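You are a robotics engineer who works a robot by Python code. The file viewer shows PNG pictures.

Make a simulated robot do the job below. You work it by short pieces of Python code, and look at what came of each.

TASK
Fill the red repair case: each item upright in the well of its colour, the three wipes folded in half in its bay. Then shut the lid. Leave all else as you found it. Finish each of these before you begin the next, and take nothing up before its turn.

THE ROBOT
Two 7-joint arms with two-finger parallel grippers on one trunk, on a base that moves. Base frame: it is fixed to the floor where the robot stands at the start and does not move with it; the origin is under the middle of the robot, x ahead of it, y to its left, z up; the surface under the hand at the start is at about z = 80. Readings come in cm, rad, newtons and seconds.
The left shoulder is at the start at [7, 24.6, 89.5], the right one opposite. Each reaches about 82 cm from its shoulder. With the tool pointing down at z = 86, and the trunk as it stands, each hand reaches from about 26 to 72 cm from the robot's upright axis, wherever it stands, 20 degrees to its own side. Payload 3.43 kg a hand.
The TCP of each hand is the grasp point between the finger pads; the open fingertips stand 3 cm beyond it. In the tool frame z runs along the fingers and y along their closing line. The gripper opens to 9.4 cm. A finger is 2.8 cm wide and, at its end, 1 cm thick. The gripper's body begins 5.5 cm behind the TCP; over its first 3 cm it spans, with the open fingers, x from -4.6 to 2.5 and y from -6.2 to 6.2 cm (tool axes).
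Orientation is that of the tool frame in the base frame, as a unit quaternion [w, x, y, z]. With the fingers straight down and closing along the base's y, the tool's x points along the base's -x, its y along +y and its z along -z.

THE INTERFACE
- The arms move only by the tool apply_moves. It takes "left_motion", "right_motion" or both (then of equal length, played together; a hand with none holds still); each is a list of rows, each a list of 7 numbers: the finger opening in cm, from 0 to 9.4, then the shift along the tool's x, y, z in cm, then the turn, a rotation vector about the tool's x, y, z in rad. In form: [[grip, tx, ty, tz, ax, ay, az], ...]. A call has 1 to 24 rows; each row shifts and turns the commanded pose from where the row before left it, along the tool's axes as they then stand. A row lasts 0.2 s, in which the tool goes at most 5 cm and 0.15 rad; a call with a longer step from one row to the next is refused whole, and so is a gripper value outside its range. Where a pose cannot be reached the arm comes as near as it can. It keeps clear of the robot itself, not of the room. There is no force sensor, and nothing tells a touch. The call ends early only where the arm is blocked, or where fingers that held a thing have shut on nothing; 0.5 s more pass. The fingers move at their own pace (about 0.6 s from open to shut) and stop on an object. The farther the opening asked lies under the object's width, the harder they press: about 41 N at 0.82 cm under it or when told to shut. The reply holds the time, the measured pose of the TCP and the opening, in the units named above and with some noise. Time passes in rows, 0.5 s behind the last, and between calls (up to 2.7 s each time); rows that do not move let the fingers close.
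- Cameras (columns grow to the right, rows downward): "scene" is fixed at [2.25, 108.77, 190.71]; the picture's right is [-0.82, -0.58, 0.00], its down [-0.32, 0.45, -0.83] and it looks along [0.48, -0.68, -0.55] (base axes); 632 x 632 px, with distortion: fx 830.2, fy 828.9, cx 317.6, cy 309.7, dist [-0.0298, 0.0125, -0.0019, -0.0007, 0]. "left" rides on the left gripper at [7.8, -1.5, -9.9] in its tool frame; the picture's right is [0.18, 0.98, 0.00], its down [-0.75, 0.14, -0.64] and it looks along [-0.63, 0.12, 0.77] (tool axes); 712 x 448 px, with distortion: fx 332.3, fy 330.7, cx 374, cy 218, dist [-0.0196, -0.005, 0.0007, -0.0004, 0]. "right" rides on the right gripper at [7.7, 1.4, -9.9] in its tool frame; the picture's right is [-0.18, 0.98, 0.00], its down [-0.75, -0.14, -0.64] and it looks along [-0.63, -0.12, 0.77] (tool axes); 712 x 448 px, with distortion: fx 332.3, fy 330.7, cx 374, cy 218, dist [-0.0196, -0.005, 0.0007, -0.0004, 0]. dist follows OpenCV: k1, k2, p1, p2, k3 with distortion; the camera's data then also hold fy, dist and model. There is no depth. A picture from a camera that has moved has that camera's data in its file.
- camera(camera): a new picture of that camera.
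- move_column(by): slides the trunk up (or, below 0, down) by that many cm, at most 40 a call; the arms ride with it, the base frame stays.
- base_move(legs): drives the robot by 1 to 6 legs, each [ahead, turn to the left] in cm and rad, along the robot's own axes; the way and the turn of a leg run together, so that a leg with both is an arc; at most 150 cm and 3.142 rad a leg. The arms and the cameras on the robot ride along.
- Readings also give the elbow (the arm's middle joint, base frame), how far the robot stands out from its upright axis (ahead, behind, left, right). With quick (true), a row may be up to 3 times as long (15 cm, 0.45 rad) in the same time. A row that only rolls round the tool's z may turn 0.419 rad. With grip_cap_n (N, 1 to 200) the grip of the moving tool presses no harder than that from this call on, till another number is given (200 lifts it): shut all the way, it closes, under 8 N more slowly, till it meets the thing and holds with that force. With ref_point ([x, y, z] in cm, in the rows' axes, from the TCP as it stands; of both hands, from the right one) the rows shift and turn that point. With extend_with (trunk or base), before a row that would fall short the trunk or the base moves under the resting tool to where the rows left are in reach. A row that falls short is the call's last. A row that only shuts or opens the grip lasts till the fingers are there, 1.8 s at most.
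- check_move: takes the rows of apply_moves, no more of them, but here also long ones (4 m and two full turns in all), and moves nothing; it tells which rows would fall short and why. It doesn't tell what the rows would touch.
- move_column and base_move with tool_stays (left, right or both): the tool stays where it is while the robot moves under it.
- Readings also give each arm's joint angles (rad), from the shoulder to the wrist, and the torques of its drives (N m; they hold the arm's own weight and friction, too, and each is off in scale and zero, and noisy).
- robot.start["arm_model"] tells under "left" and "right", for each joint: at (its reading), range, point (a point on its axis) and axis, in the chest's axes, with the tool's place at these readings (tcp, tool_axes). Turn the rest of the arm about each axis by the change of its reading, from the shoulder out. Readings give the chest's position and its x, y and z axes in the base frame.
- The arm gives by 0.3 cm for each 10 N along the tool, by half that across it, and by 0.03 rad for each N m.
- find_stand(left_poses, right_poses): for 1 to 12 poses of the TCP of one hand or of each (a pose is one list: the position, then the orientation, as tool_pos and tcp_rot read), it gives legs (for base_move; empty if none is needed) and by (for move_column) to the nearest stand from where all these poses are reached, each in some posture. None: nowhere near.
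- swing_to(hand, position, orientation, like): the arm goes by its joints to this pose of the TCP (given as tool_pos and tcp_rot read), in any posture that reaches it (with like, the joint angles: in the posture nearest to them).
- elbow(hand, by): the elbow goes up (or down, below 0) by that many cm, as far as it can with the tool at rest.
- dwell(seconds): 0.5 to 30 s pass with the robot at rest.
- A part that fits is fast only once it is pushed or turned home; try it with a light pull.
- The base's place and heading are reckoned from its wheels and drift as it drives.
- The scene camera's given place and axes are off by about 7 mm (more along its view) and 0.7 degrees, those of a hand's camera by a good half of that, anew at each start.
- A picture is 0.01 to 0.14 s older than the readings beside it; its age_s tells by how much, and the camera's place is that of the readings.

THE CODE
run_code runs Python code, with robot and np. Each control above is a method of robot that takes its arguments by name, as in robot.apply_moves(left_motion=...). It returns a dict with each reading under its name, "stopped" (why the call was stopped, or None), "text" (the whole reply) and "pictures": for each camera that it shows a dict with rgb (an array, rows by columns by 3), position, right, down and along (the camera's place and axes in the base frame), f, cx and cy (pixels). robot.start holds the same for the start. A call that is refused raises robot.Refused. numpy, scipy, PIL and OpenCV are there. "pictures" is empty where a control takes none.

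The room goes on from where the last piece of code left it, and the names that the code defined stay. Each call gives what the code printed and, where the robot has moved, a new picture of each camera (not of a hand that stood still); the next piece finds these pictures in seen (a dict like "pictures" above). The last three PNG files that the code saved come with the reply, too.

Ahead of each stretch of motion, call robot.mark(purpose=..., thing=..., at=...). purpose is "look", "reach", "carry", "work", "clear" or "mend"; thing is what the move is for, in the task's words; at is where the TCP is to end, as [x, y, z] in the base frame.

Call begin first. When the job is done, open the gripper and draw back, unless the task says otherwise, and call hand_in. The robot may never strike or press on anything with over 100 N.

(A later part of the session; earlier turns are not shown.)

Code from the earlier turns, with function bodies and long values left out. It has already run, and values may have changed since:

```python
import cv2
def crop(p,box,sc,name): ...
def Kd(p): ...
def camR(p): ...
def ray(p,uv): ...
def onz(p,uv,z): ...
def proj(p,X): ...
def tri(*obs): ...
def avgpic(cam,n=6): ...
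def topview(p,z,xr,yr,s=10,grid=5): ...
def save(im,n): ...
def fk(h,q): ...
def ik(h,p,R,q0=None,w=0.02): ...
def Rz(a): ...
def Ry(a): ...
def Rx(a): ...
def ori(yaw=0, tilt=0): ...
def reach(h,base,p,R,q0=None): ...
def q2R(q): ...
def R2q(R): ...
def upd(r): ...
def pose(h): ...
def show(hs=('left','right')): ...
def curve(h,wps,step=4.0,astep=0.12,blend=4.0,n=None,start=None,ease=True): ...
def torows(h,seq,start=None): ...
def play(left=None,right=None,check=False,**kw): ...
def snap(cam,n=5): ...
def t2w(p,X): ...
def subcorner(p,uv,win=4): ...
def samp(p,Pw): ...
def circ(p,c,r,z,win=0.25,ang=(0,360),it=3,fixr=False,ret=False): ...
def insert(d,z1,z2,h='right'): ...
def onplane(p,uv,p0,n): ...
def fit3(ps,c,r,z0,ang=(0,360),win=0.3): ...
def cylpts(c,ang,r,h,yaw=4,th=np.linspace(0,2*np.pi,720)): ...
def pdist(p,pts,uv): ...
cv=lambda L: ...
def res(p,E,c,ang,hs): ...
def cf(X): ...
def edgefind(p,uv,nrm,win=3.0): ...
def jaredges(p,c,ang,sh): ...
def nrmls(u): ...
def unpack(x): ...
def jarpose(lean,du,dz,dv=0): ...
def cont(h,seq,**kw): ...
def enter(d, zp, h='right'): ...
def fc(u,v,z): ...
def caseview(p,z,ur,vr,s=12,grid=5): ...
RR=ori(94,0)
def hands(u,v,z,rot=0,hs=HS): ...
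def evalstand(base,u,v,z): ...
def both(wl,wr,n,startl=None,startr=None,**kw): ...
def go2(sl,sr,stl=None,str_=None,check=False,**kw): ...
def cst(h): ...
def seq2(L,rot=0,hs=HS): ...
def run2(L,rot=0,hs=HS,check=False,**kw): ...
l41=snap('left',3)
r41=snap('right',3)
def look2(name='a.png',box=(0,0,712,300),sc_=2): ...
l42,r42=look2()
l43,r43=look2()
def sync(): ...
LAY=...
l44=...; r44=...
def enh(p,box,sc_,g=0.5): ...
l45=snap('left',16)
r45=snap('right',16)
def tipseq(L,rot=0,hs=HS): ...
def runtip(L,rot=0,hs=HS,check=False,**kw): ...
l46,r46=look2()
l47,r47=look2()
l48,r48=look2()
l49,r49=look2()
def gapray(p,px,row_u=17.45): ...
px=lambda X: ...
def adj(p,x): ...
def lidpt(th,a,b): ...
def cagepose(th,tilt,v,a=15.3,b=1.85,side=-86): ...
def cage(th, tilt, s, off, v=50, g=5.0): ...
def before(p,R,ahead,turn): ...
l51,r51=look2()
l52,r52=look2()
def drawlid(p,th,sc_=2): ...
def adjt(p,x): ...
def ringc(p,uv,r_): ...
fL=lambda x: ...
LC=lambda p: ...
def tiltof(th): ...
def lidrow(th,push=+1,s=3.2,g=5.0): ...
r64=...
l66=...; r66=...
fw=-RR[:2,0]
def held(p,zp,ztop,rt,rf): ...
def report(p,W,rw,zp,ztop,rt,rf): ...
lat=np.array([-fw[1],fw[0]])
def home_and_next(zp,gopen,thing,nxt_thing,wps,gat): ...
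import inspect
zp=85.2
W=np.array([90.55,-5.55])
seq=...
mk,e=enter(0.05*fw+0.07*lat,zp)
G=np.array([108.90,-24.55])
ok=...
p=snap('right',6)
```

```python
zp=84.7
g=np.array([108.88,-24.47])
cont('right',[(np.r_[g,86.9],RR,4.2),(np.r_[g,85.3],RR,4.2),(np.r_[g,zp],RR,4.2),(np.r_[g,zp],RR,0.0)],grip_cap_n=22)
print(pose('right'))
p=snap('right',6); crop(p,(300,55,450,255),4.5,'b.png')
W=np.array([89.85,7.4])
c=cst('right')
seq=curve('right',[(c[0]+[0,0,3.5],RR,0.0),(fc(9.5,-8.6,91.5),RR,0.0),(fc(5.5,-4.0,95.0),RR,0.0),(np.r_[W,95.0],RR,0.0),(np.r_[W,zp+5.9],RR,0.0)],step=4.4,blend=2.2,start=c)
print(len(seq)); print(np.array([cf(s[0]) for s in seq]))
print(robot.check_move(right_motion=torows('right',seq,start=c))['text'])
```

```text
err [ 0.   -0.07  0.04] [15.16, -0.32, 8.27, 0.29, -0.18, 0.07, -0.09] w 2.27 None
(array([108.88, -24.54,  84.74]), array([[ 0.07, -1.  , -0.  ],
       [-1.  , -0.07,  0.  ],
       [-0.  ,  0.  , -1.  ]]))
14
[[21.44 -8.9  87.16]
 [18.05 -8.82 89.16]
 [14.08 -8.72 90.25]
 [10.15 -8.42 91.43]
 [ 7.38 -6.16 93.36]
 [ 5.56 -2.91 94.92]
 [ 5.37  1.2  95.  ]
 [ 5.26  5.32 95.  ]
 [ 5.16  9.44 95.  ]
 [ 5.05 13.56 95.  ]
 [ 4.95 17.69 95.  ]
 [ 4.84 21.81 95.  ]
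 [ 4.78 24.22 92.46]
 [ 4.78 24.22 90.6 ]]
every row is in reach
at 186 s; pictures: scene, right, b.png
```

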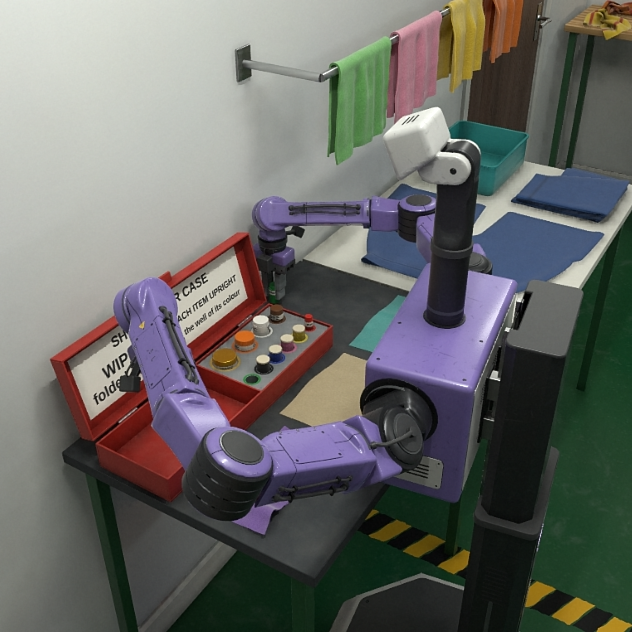

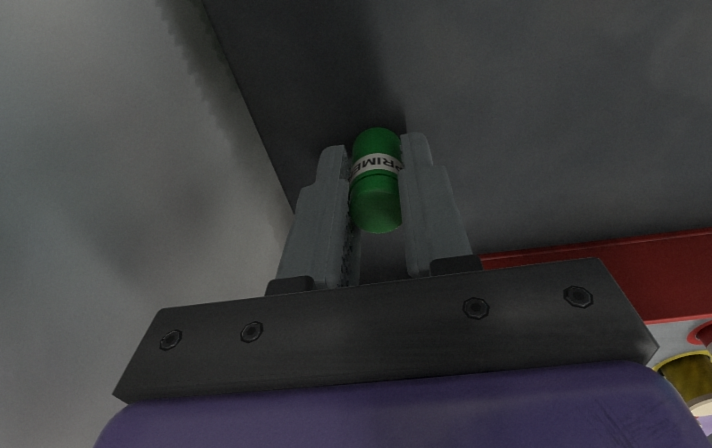

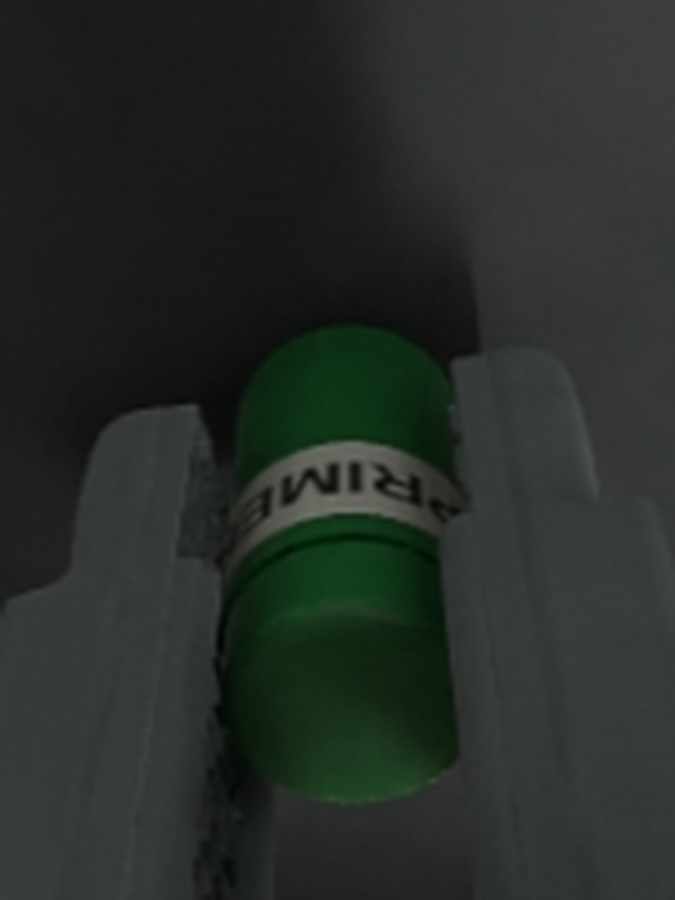

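```python
robot.mark(purpose='carry',thing='green bottle',at=[89.85,7.4,zp+3.5])
cont('right',seq)
p=snap('right',8)
w,t_,f_=report(p,W,1.81,zp+0.04,84.45,1.11,1.2)
print(pose('right'))
```

```text
err [-0.09 -0.04  0.04] [14.93, 0.41, 8.24, -0.33, -0.18, 0.06, -0.09] w 2.27 None
well [89.75  7.52  1.8   0.01 63.  ] inner [89.75  7.53  1.32  0.01 72.  ] top [89.66  7.57  1.13  0.01 68.  ] foot [89.62  7.52  1.25  0.01 72.  ]
top-well (fw,lat) [0.06 0.08] foot-well [0.01 0.12]
(array([89.76,  7.36, 90.64]), array([[ 0.07, -1.  , -0.  ],
       [-1.  , -0.07,  0.  ],
       [-0.  ,  0.  , -1.  ]]))
at 190 s; pictures: scene, right, a.png
```

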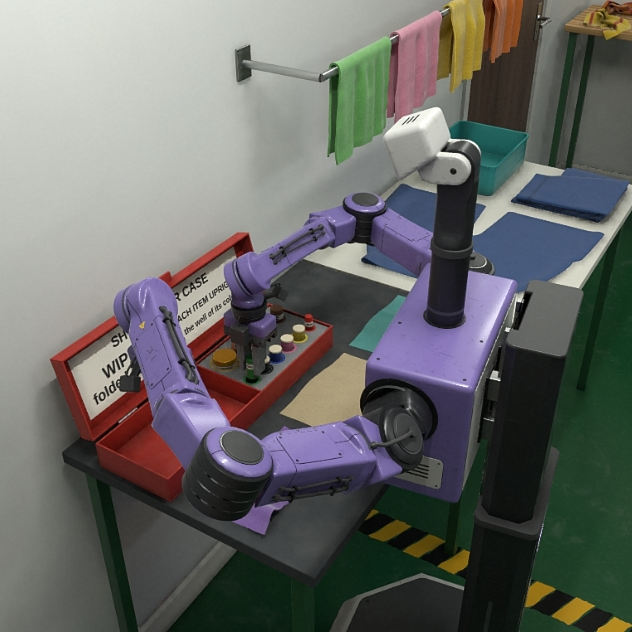

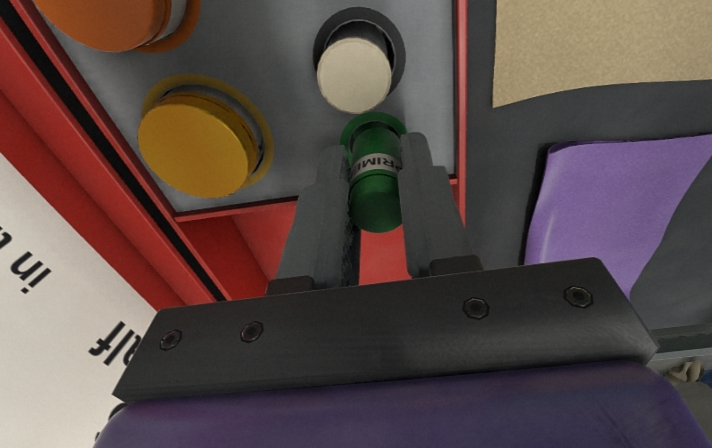

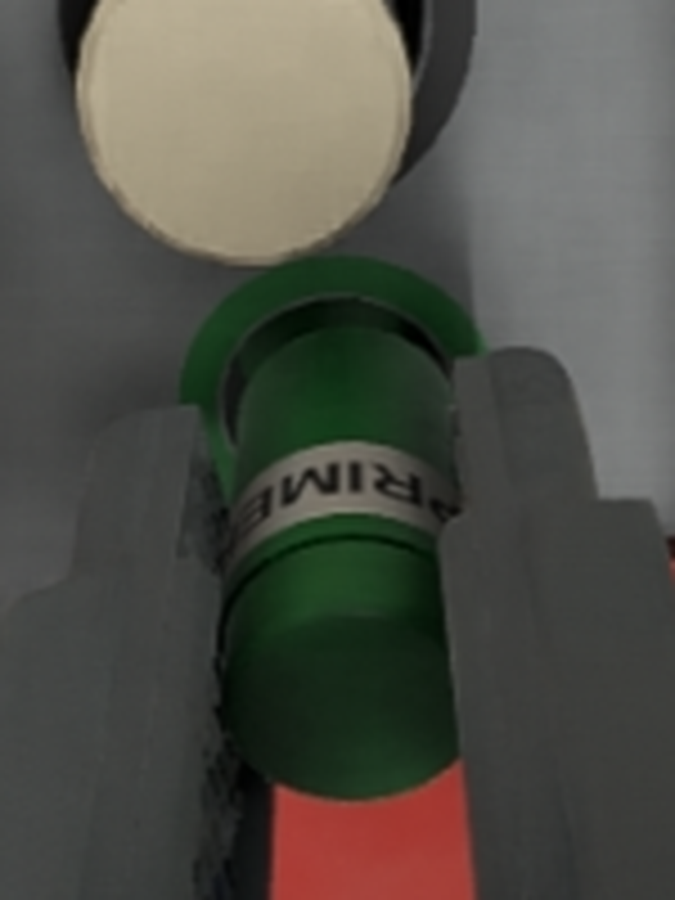

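```python
mk,e=enter(0.08*fw-0.10*lat,zp)
p=snap('right',6); crop(p,(300,55,450,255),4.5,'a.png'); print(e,held(p,zp+0.04,84.45,1.11,1.2),pose('right'))
```

```text
err [ 0.03 -0.04 -0.01] [14.69, -0.43, 8.7, -0.35, -0.22, 0.05, -0.08] w 2.27 None
[ 0.12  0.   -0.05] (array([89.86,  7.64,  1.14,  0.01, 67.  ]), array([89.77,  8.01,  1.48,  0.01, 71.  ])) (array([89.97,  7.45, 89.35]), array([[ 0.07, -1.  , -0.  ],
       [-1.  , -0.07,  0.  ],
       [-0.  ,  0.  , -1.  ]]))
at 191 s; pictures: scene, right, a.png
```

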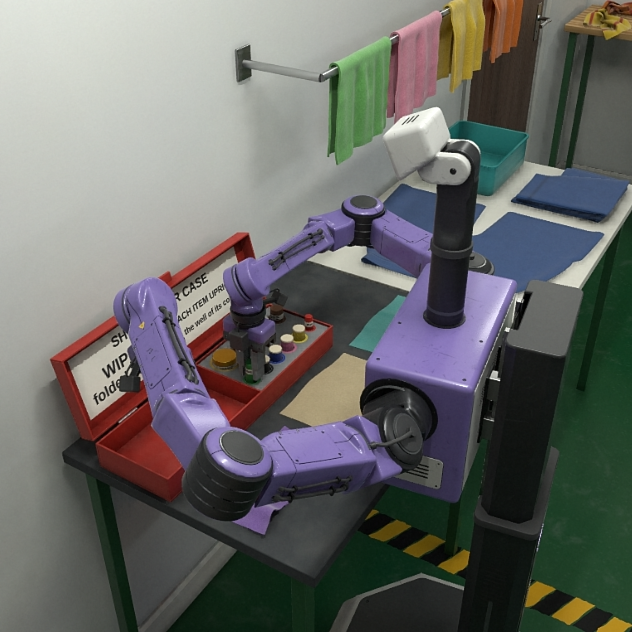

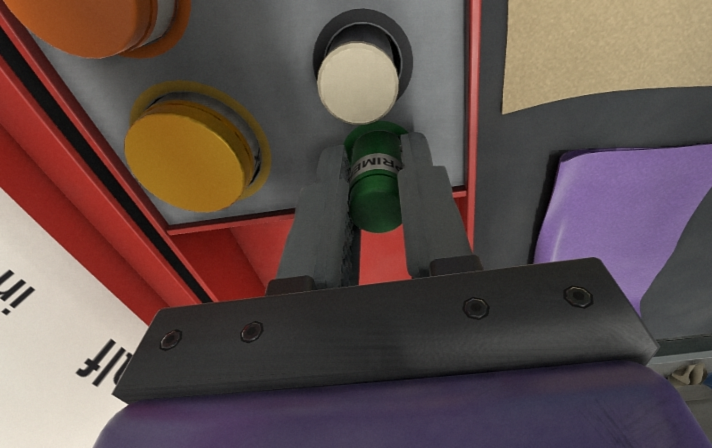

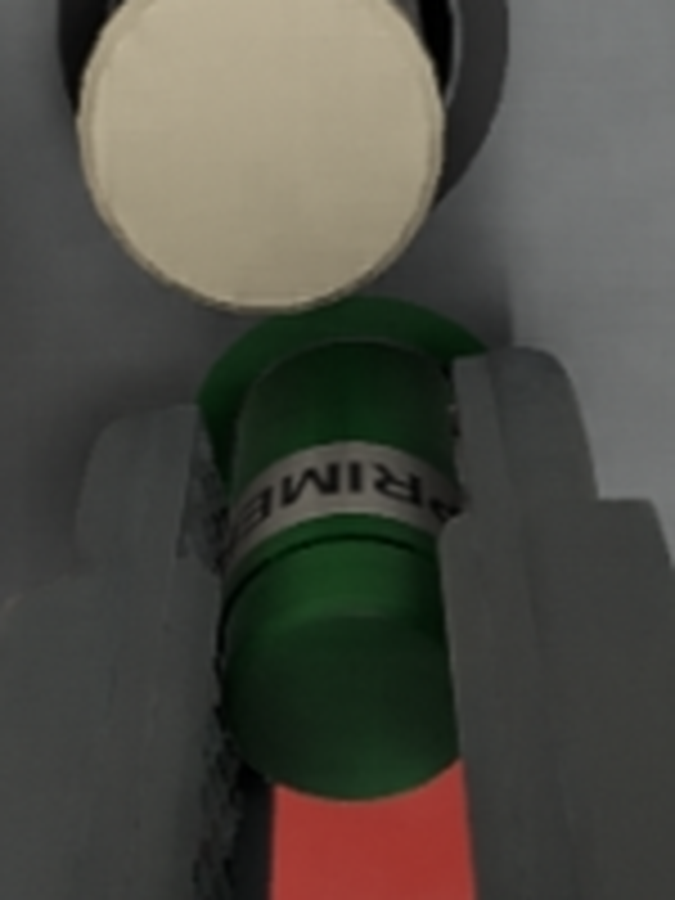

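```python
pl=snap('left',6); save(pl['rgb'],'a.png')
save(caseview(LC(pl),80.0,(-32,22),(20,62),16,5),'b.png')
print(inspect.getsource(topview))
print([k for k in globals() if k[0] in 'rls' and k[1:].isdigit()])
```

```text
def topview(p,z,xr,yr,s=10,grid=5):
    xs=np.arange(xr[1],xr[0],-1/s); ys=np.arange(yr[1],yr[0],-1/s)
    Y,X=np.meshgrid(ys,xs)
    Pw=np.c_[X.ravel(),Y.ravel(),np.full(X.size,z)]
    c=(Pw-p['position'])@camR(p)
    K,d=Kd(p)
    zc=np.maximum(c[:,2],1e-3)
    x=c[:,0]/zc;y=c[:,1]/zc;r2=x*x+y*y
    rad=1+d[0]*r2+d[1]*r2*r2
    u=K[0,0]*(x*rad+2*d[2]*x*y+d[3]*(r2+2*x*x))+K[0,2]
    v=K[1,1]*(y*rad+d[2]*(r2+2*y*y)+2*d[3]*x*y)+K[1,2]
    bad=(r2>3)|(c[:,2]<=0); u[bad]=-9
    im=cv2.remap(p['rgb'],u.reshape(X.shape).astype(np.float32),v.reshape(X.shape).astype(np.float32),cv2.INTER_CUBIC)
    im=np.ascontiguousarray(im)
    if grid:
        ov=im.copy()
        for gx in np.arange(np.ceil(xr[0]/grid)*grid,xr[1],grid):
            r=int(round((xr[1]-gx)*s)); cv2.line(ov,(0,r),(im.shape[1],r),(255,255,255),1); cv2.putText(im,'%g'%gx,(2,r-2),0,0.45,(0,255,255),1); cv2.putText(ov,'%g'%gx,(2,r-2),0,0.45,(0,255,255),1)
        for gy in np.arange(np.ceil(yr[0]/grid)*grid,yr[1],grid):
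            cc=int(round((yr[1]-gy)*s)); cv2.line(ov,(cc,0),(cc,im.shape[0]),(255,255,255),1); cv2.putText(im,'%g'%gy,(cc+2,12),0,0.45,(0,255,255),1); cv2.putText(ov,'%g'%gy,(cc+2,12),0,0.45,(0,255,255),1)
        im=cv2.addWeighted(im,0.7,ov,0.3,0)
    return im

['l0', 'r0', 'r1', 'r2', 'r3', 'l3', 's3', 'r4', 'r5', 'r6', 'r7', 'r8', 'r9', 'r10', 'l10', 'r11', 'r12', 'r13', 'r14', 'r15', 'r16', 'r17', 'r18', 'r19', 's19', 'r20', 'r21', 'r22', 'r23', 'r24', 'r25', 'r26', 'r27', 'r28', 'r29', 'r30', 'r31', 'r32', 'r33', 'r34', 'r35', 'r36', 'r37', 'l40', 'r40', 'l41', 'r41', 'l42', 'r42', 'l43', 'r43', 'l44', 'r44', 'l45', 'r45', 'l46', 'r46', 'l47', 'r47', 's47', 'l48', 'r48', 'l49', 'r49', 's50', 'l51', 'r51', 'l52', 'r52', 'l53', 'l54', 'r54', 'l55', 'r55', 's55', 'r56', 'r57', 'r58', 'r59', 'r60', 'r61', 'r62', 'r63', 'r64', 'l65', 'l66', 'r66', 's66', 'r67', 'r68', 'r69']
at 191 s; pictures: a.png, b.png
```

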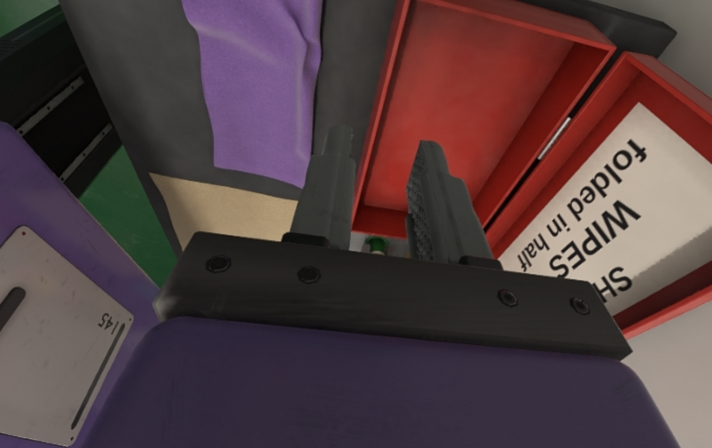

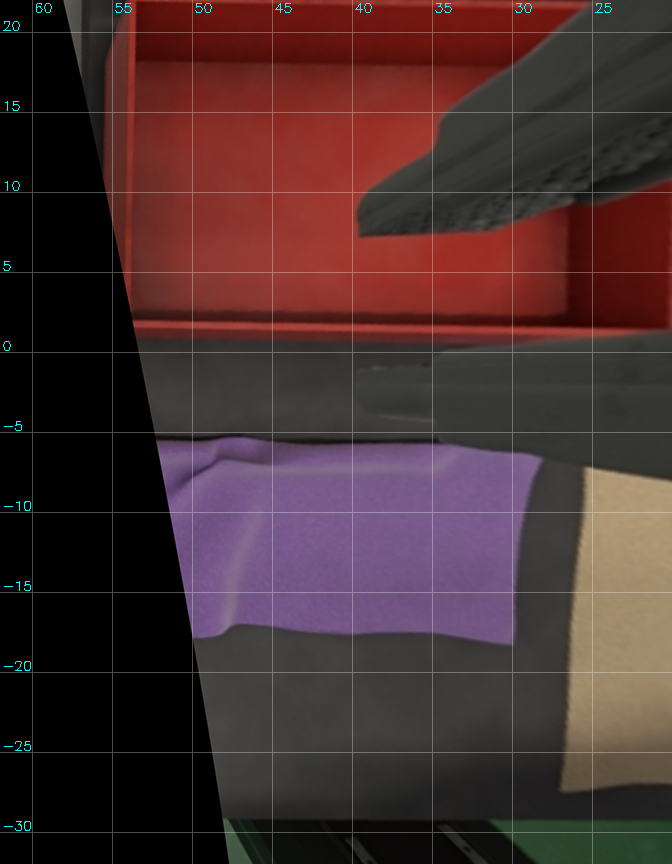

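```python
def mosaic(ims,cols):
    h=max(i.shape[0] for i in ims); w=max(i.shape[1] for i in ims)
    rows=(len(ims)+cols-1)//cols; M=np.zeros((rows*h,cols*w,3),np.uint8)
    for k,i in enumerate(ims): M[(k//cols)*h:(k//cols)*h+i.shape[0],(k%cols)*w:(k%cols)*w+i.shape[1]]=i
    return M
save(mosaic([x['rgb'] for x in (l51,r51,l66,r66,r64,l52)],2),'a.png')
save(mosaic([x['rgb'] for x in (l41,r41,l42,r42,l43,r43)],2),'b.png')
save(mosaic([x['rgb'] for x in (l44,r44,l45,r45,l46,r46)],2),'c.png')
```

```text
at 191 s; pictures: a.png, b.png, c.png
```

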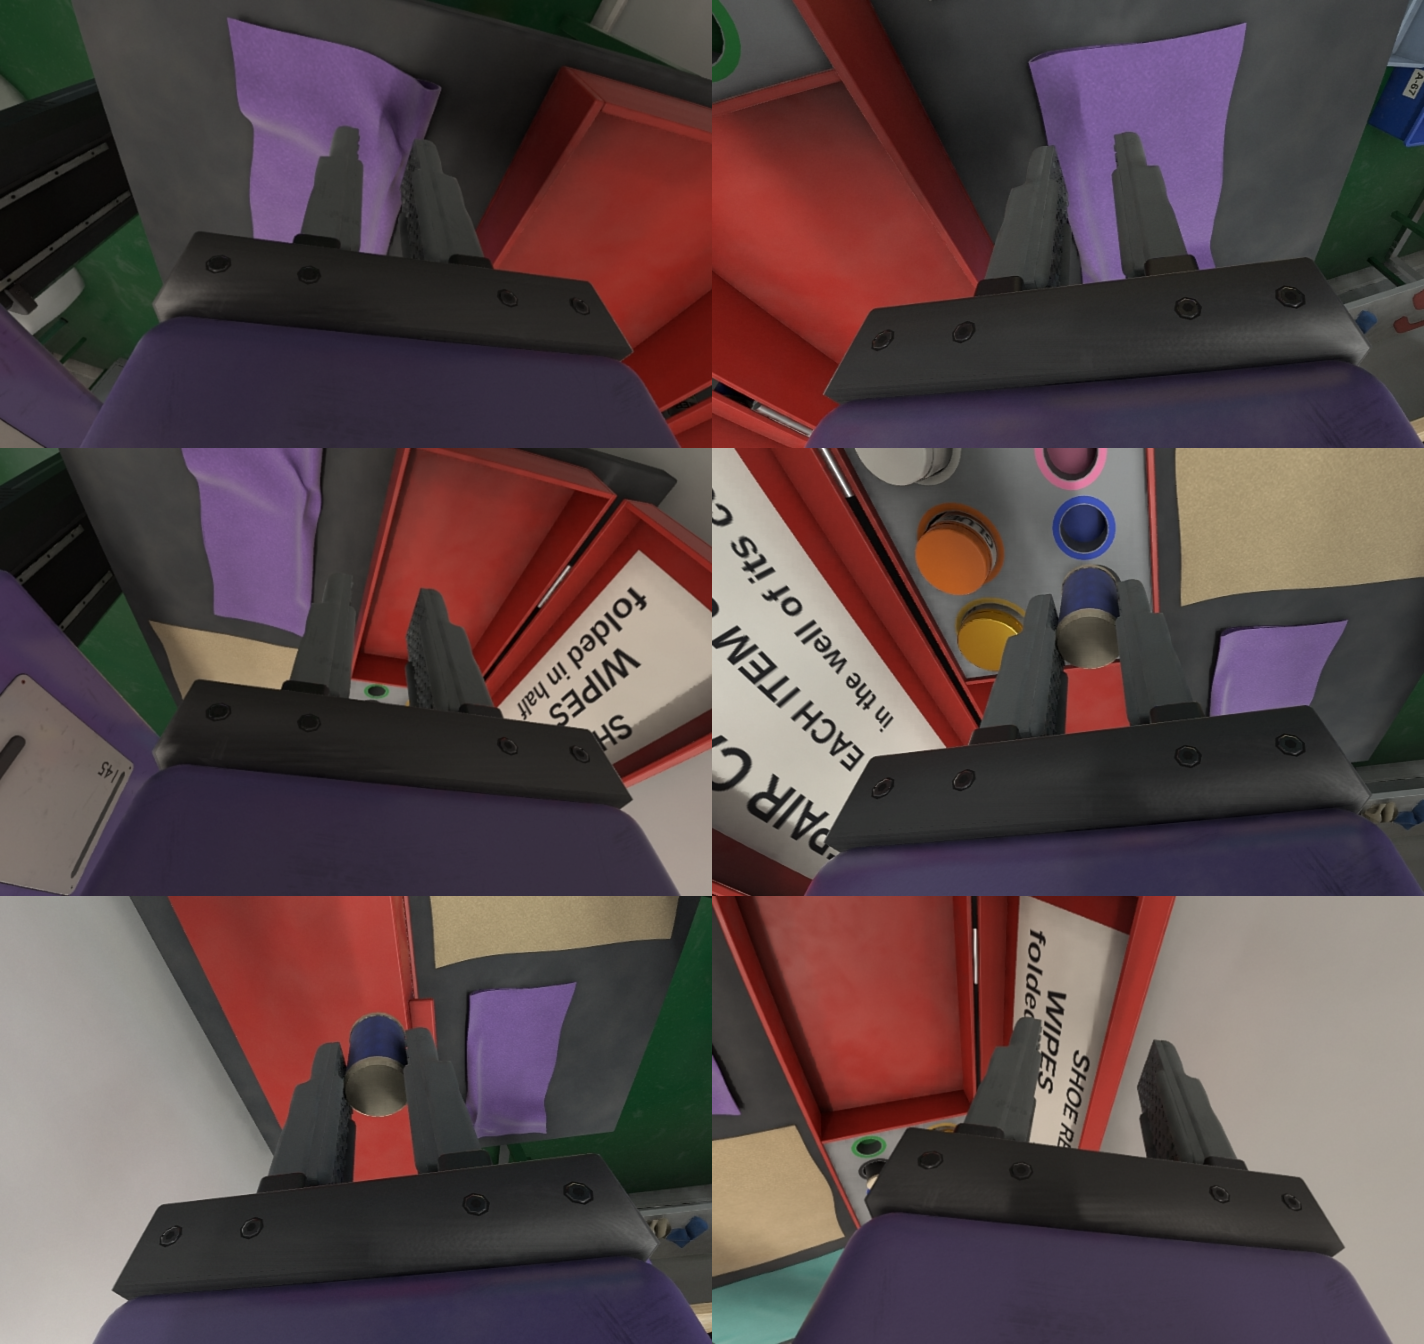

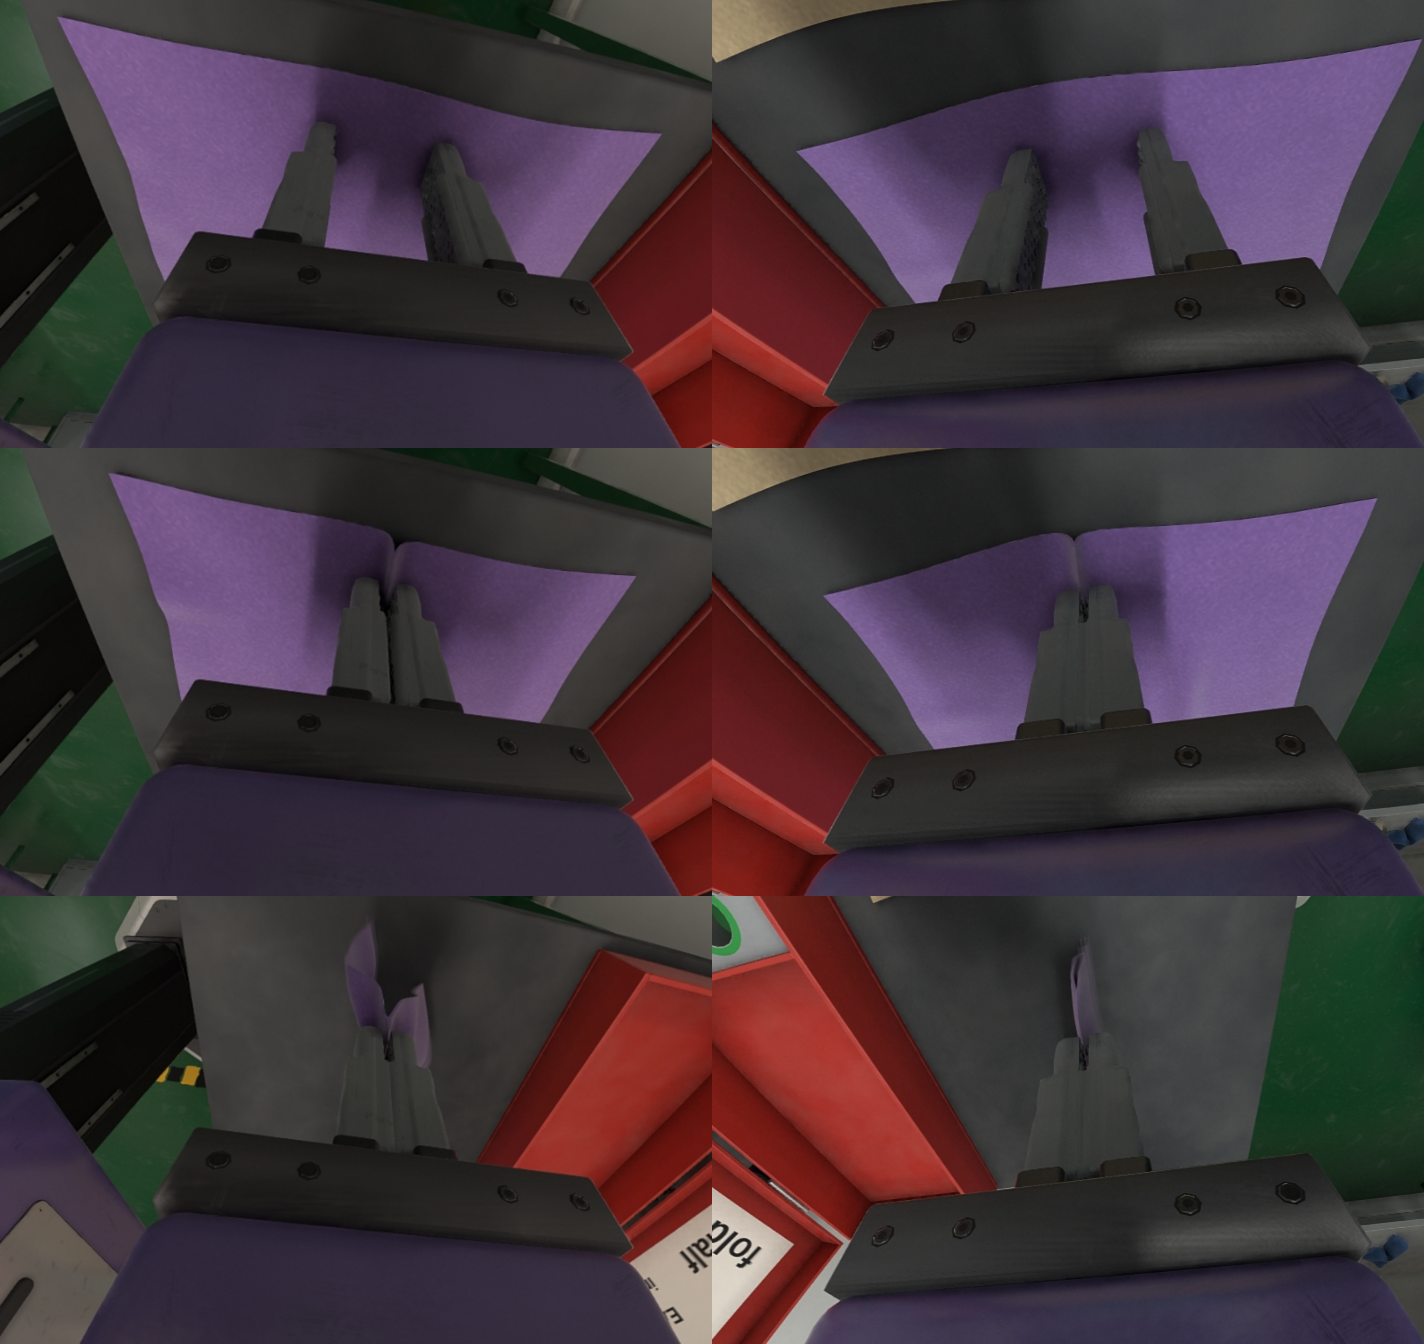

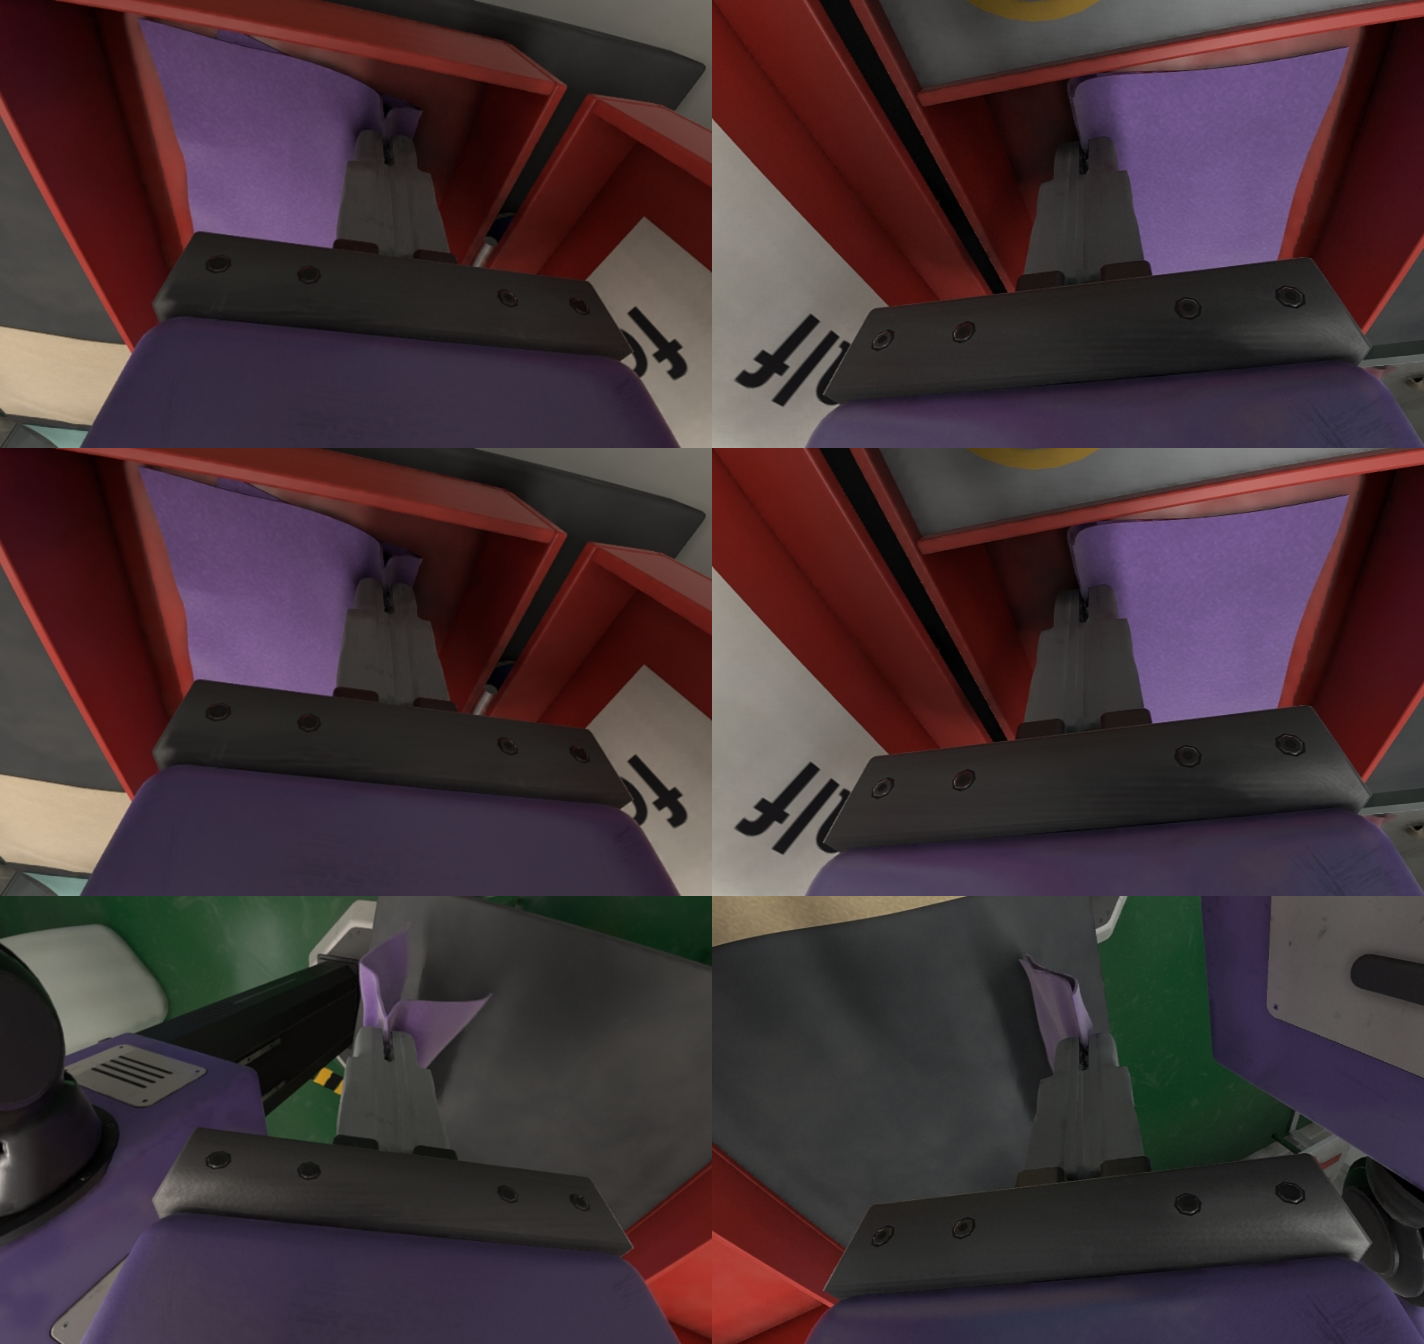

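```python
def gam(im,g=0.6,k=1.0): return np.clip(255*((im.astype(float)/255)**g)*k,0,255).astype(np.uint8)
def cr(p,b,sc): 
    im=p['rgb'][b[1]:b[3],b[0]:b[2]]; return cv2.resize(im,None,fx=sc,fy=sc,interpolation=cv2.INTER_CUBIC)
save(gam(cr(l51,(210,0,470,260),4),0.7),'a.png')
save(mosaic([gam(caseview(LC(l51),80.0,(-22,0),(36,60),30,2),0.7),gam(caseview(r51,80.0,(-22,0),(24,48),30,2),0.7)],2),'b.png')
save(mosaic([x['rgb'] for x in (l47,r47,l48,r48,l49,r49)],2),'c.png')
```

```text
at 191 s; pictures: a.png, b.png, c.png
```

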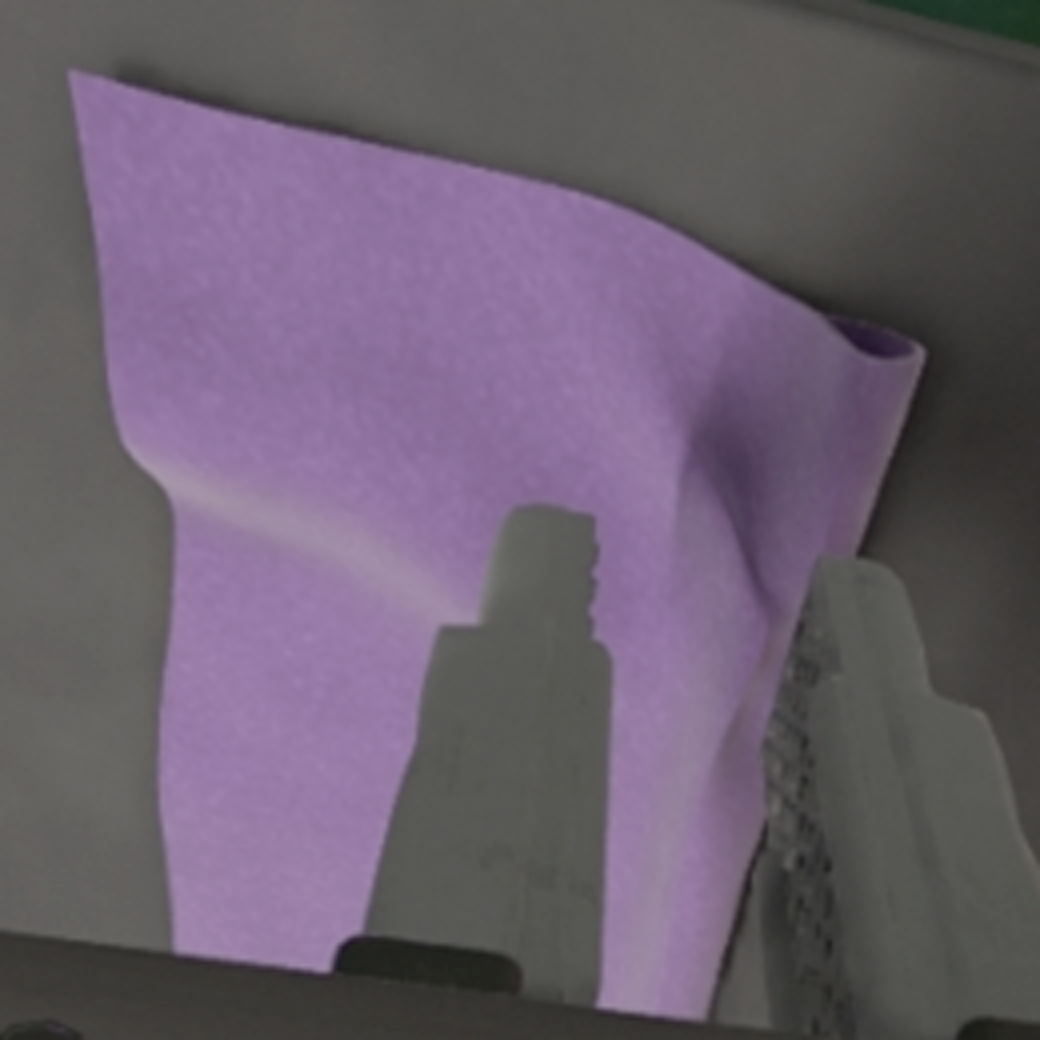

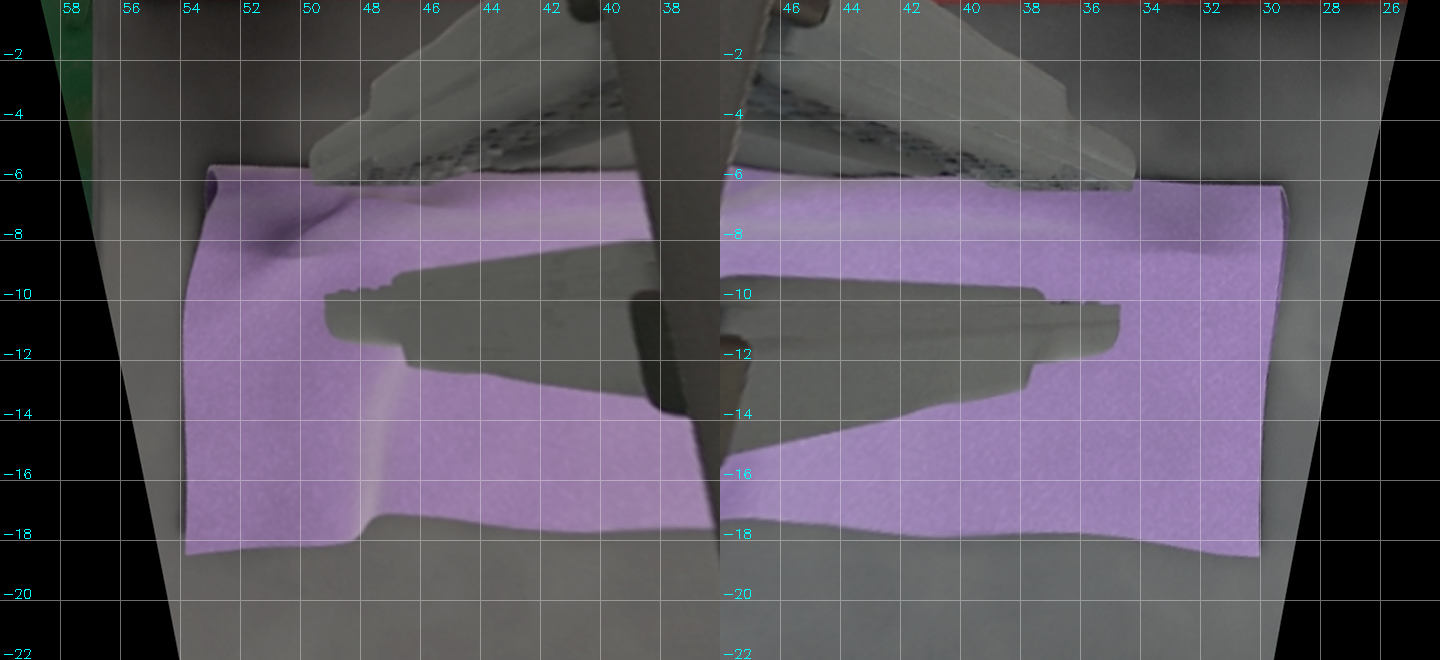

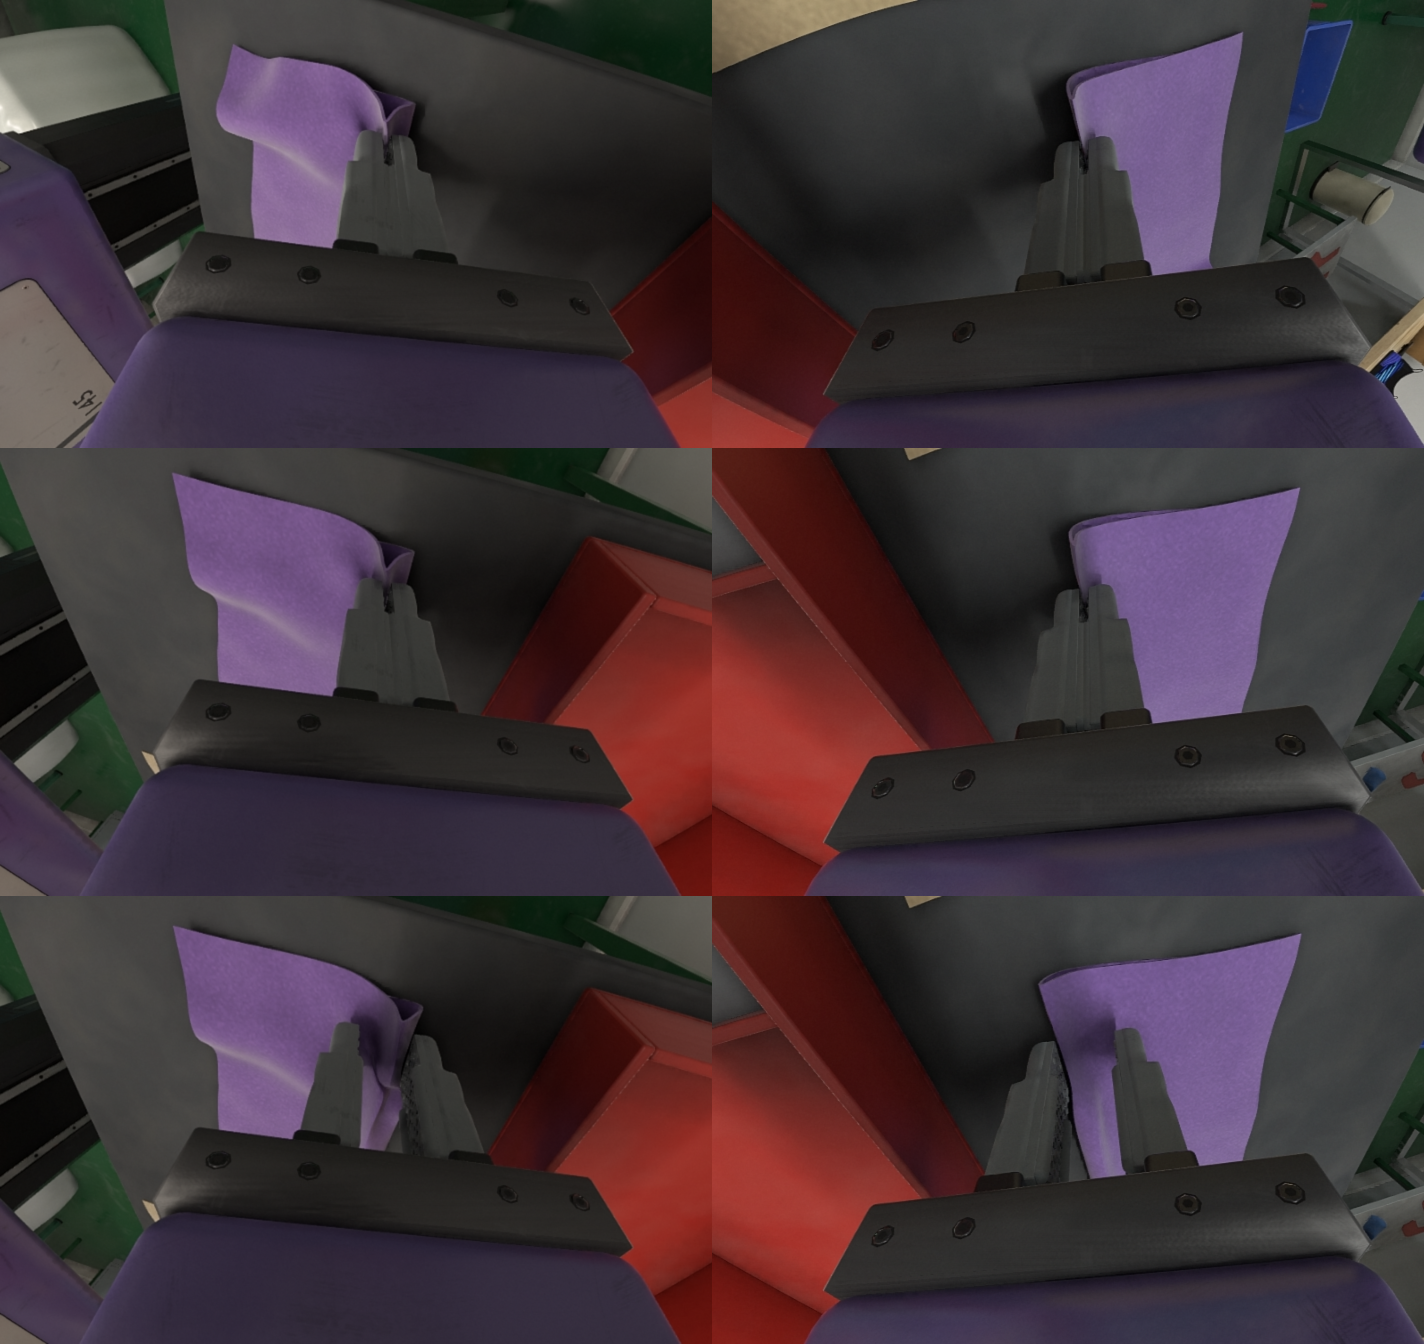

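```python
HS2=10.0; rotP=-1.4; uP,vP=-6.65,41.6
(pl_,Rl_),(pr_,Rr_)=hands(uP,vP,86.0,rotP,HS2)
seat=[mk(zp+4.1),mk(zp+3.7),mk(zp+3.6)]
p0=seat[-1][0]
sr=curve('right',[(p0+[0,0,4.2],RR,3.6),(fc(-1.5,29.5,92.5),Rr_,3.0),(pr_+[0,0,3.5],Rr_,3.0),(pr_,Rr_,3.0)],step=3.6,blend=2.2,start=(p0,RR))
sl=curve('left',[(pl_+[0,0,5],Rl_,3.0),(pl_,Rl_,3.0)],n=len(sr),start=cst('left'),blend=2.5)
print(len(sr)); print(np.array([np.r_[cf(a[0]),cf(b[0])] for a,b in zip(sl,sr)]))
print(robot.check_move(right_motion=torows('right',seat+sr,start=cst('right')))['text'])
print(robot.check_move(left_motion=torows('left',sl,start=cst('left')))['text'])
print(LAY)
```

```text
7
[[ -1.05  53.08 102.26   4.88  24.3   90.36]
 [ -2.42  52.7   99.38   3.18  25.69  92.47]
 [ -3.79  52.32  96.51   0.47  27.9   92.49]
 [ -5.15  51.94  93.63  -2.38  29.8   91.94]
 [ -6.2   51.65  90.63  -5.28  30.97  90.39]
 [ -6.41  51.6   87.44  -6.89  31.6   87.57]
 [ -6.41  51.6   86.    -6.89  31.6   86.  ]]
every row is in reach
every row is in reach
[(np.float64(-10.459282401775717), np.float64(42.0702988399848), 95.1, 0), (np.float64(-7.459282401775717), np.float64(41.7851494199924), 94.5, 0), (-4.2, 41.2, 93.6, 0), (-1.2, 41.2, 92.7, 0), (1.5, 41.2, 91.6, 0), (4, 41.2, 90.4, 0), (6.2, 41.2, 89.2, 0), (8.1, 41.2, 88, 0), (9.6, 41.2, 86.9, 0), (10.8, 41.2, 86.1, 0), (11.8, 41.2, 85.5, 0), (12.6, 41.2, 85.1, 0), (13.2, 41.2, 84.8, 0)]
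at 191 s; pictures: scene
```

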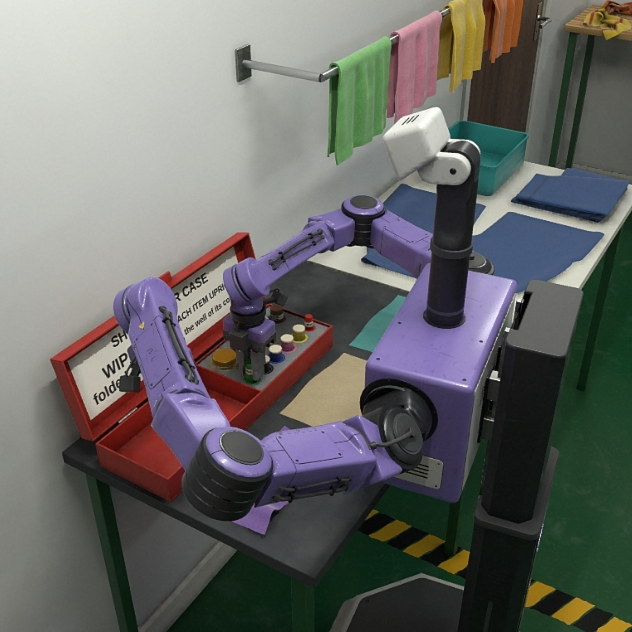

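```python
e=cont('right',seat)
if abs(e[2])<0.25:
    robot.mark(purpose='clear',thing='green bottle',at=[float(p0[0]),float(p0[1]),93.5])
    cont('right',[(p0,RR,3.6)])
    r70=snap('right',3)
    sr=curve('right',[(p0+[0,0,5.4],RR,3.6),(fc(-2.5,30,93),Rr_,3.0),(pr_+[0,0,3.5],Rr_,3.0),(pr_,Rr_,3.0)],step=3.4,blend=1.8,start=(p0,RR))
    sl=curve('left',[(pl_+[0,0,5],Rl_,3.0),(pl_,Rl_,3.0)],n=len(sr),start=cst('left'),blend=2.5)
    robot.mark(purpose='reach',thing='purple wipe',at=[float(x) for x in hands(uP,vP,83,rotP,HS2)[1][0]])
    go2(sl,sr,cst('left'),cst('right'))
    l71=snap('left',5); r71=snap('right',5); s71=snap('scene',5)
    save(mosaic([gam(caseview(LC(l71),80.0,(-22,3),(38,60),30,2),0.7),gam(caseview(r71,80.0,(-22,3),(22,46),30,2),0.7)],2),'a.png')
    save(cr(s71,(190,270,350,420),6),'b.png'); save(r70['rgb'],'c.png')
```

```text
err [-0.04 -0.04  0.03] [15.32, 0.4, 8.33, 0.7, -0.24, -0.04, 0.0] w 2.27 None
err [-0.02 -0.05  0.  ] [15.43, -0.87, 8.1, -0.47, -0.16, 0.06, -0.04] w 3.57 None
left at [-6.47 51.61 85.99] err [-0.06  0.01 -0.01] [ 0.   -0.16 -0.01] w 2.98 tq [7.7, -5.53, 5.8, -0.58, -0.1, 0.07, -0.08]
right at [-6.95 31.57 85.96] err [-0.06 -0.04 -0.04] [ 0.16  0.   -0.01] w 2.98 tq [13.59, 0.5, 8.41, 0.54, -0.06, 0.01, -0.07]
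at 195 s; pictures: scene, right, left, a.png, b.png, c.png
```

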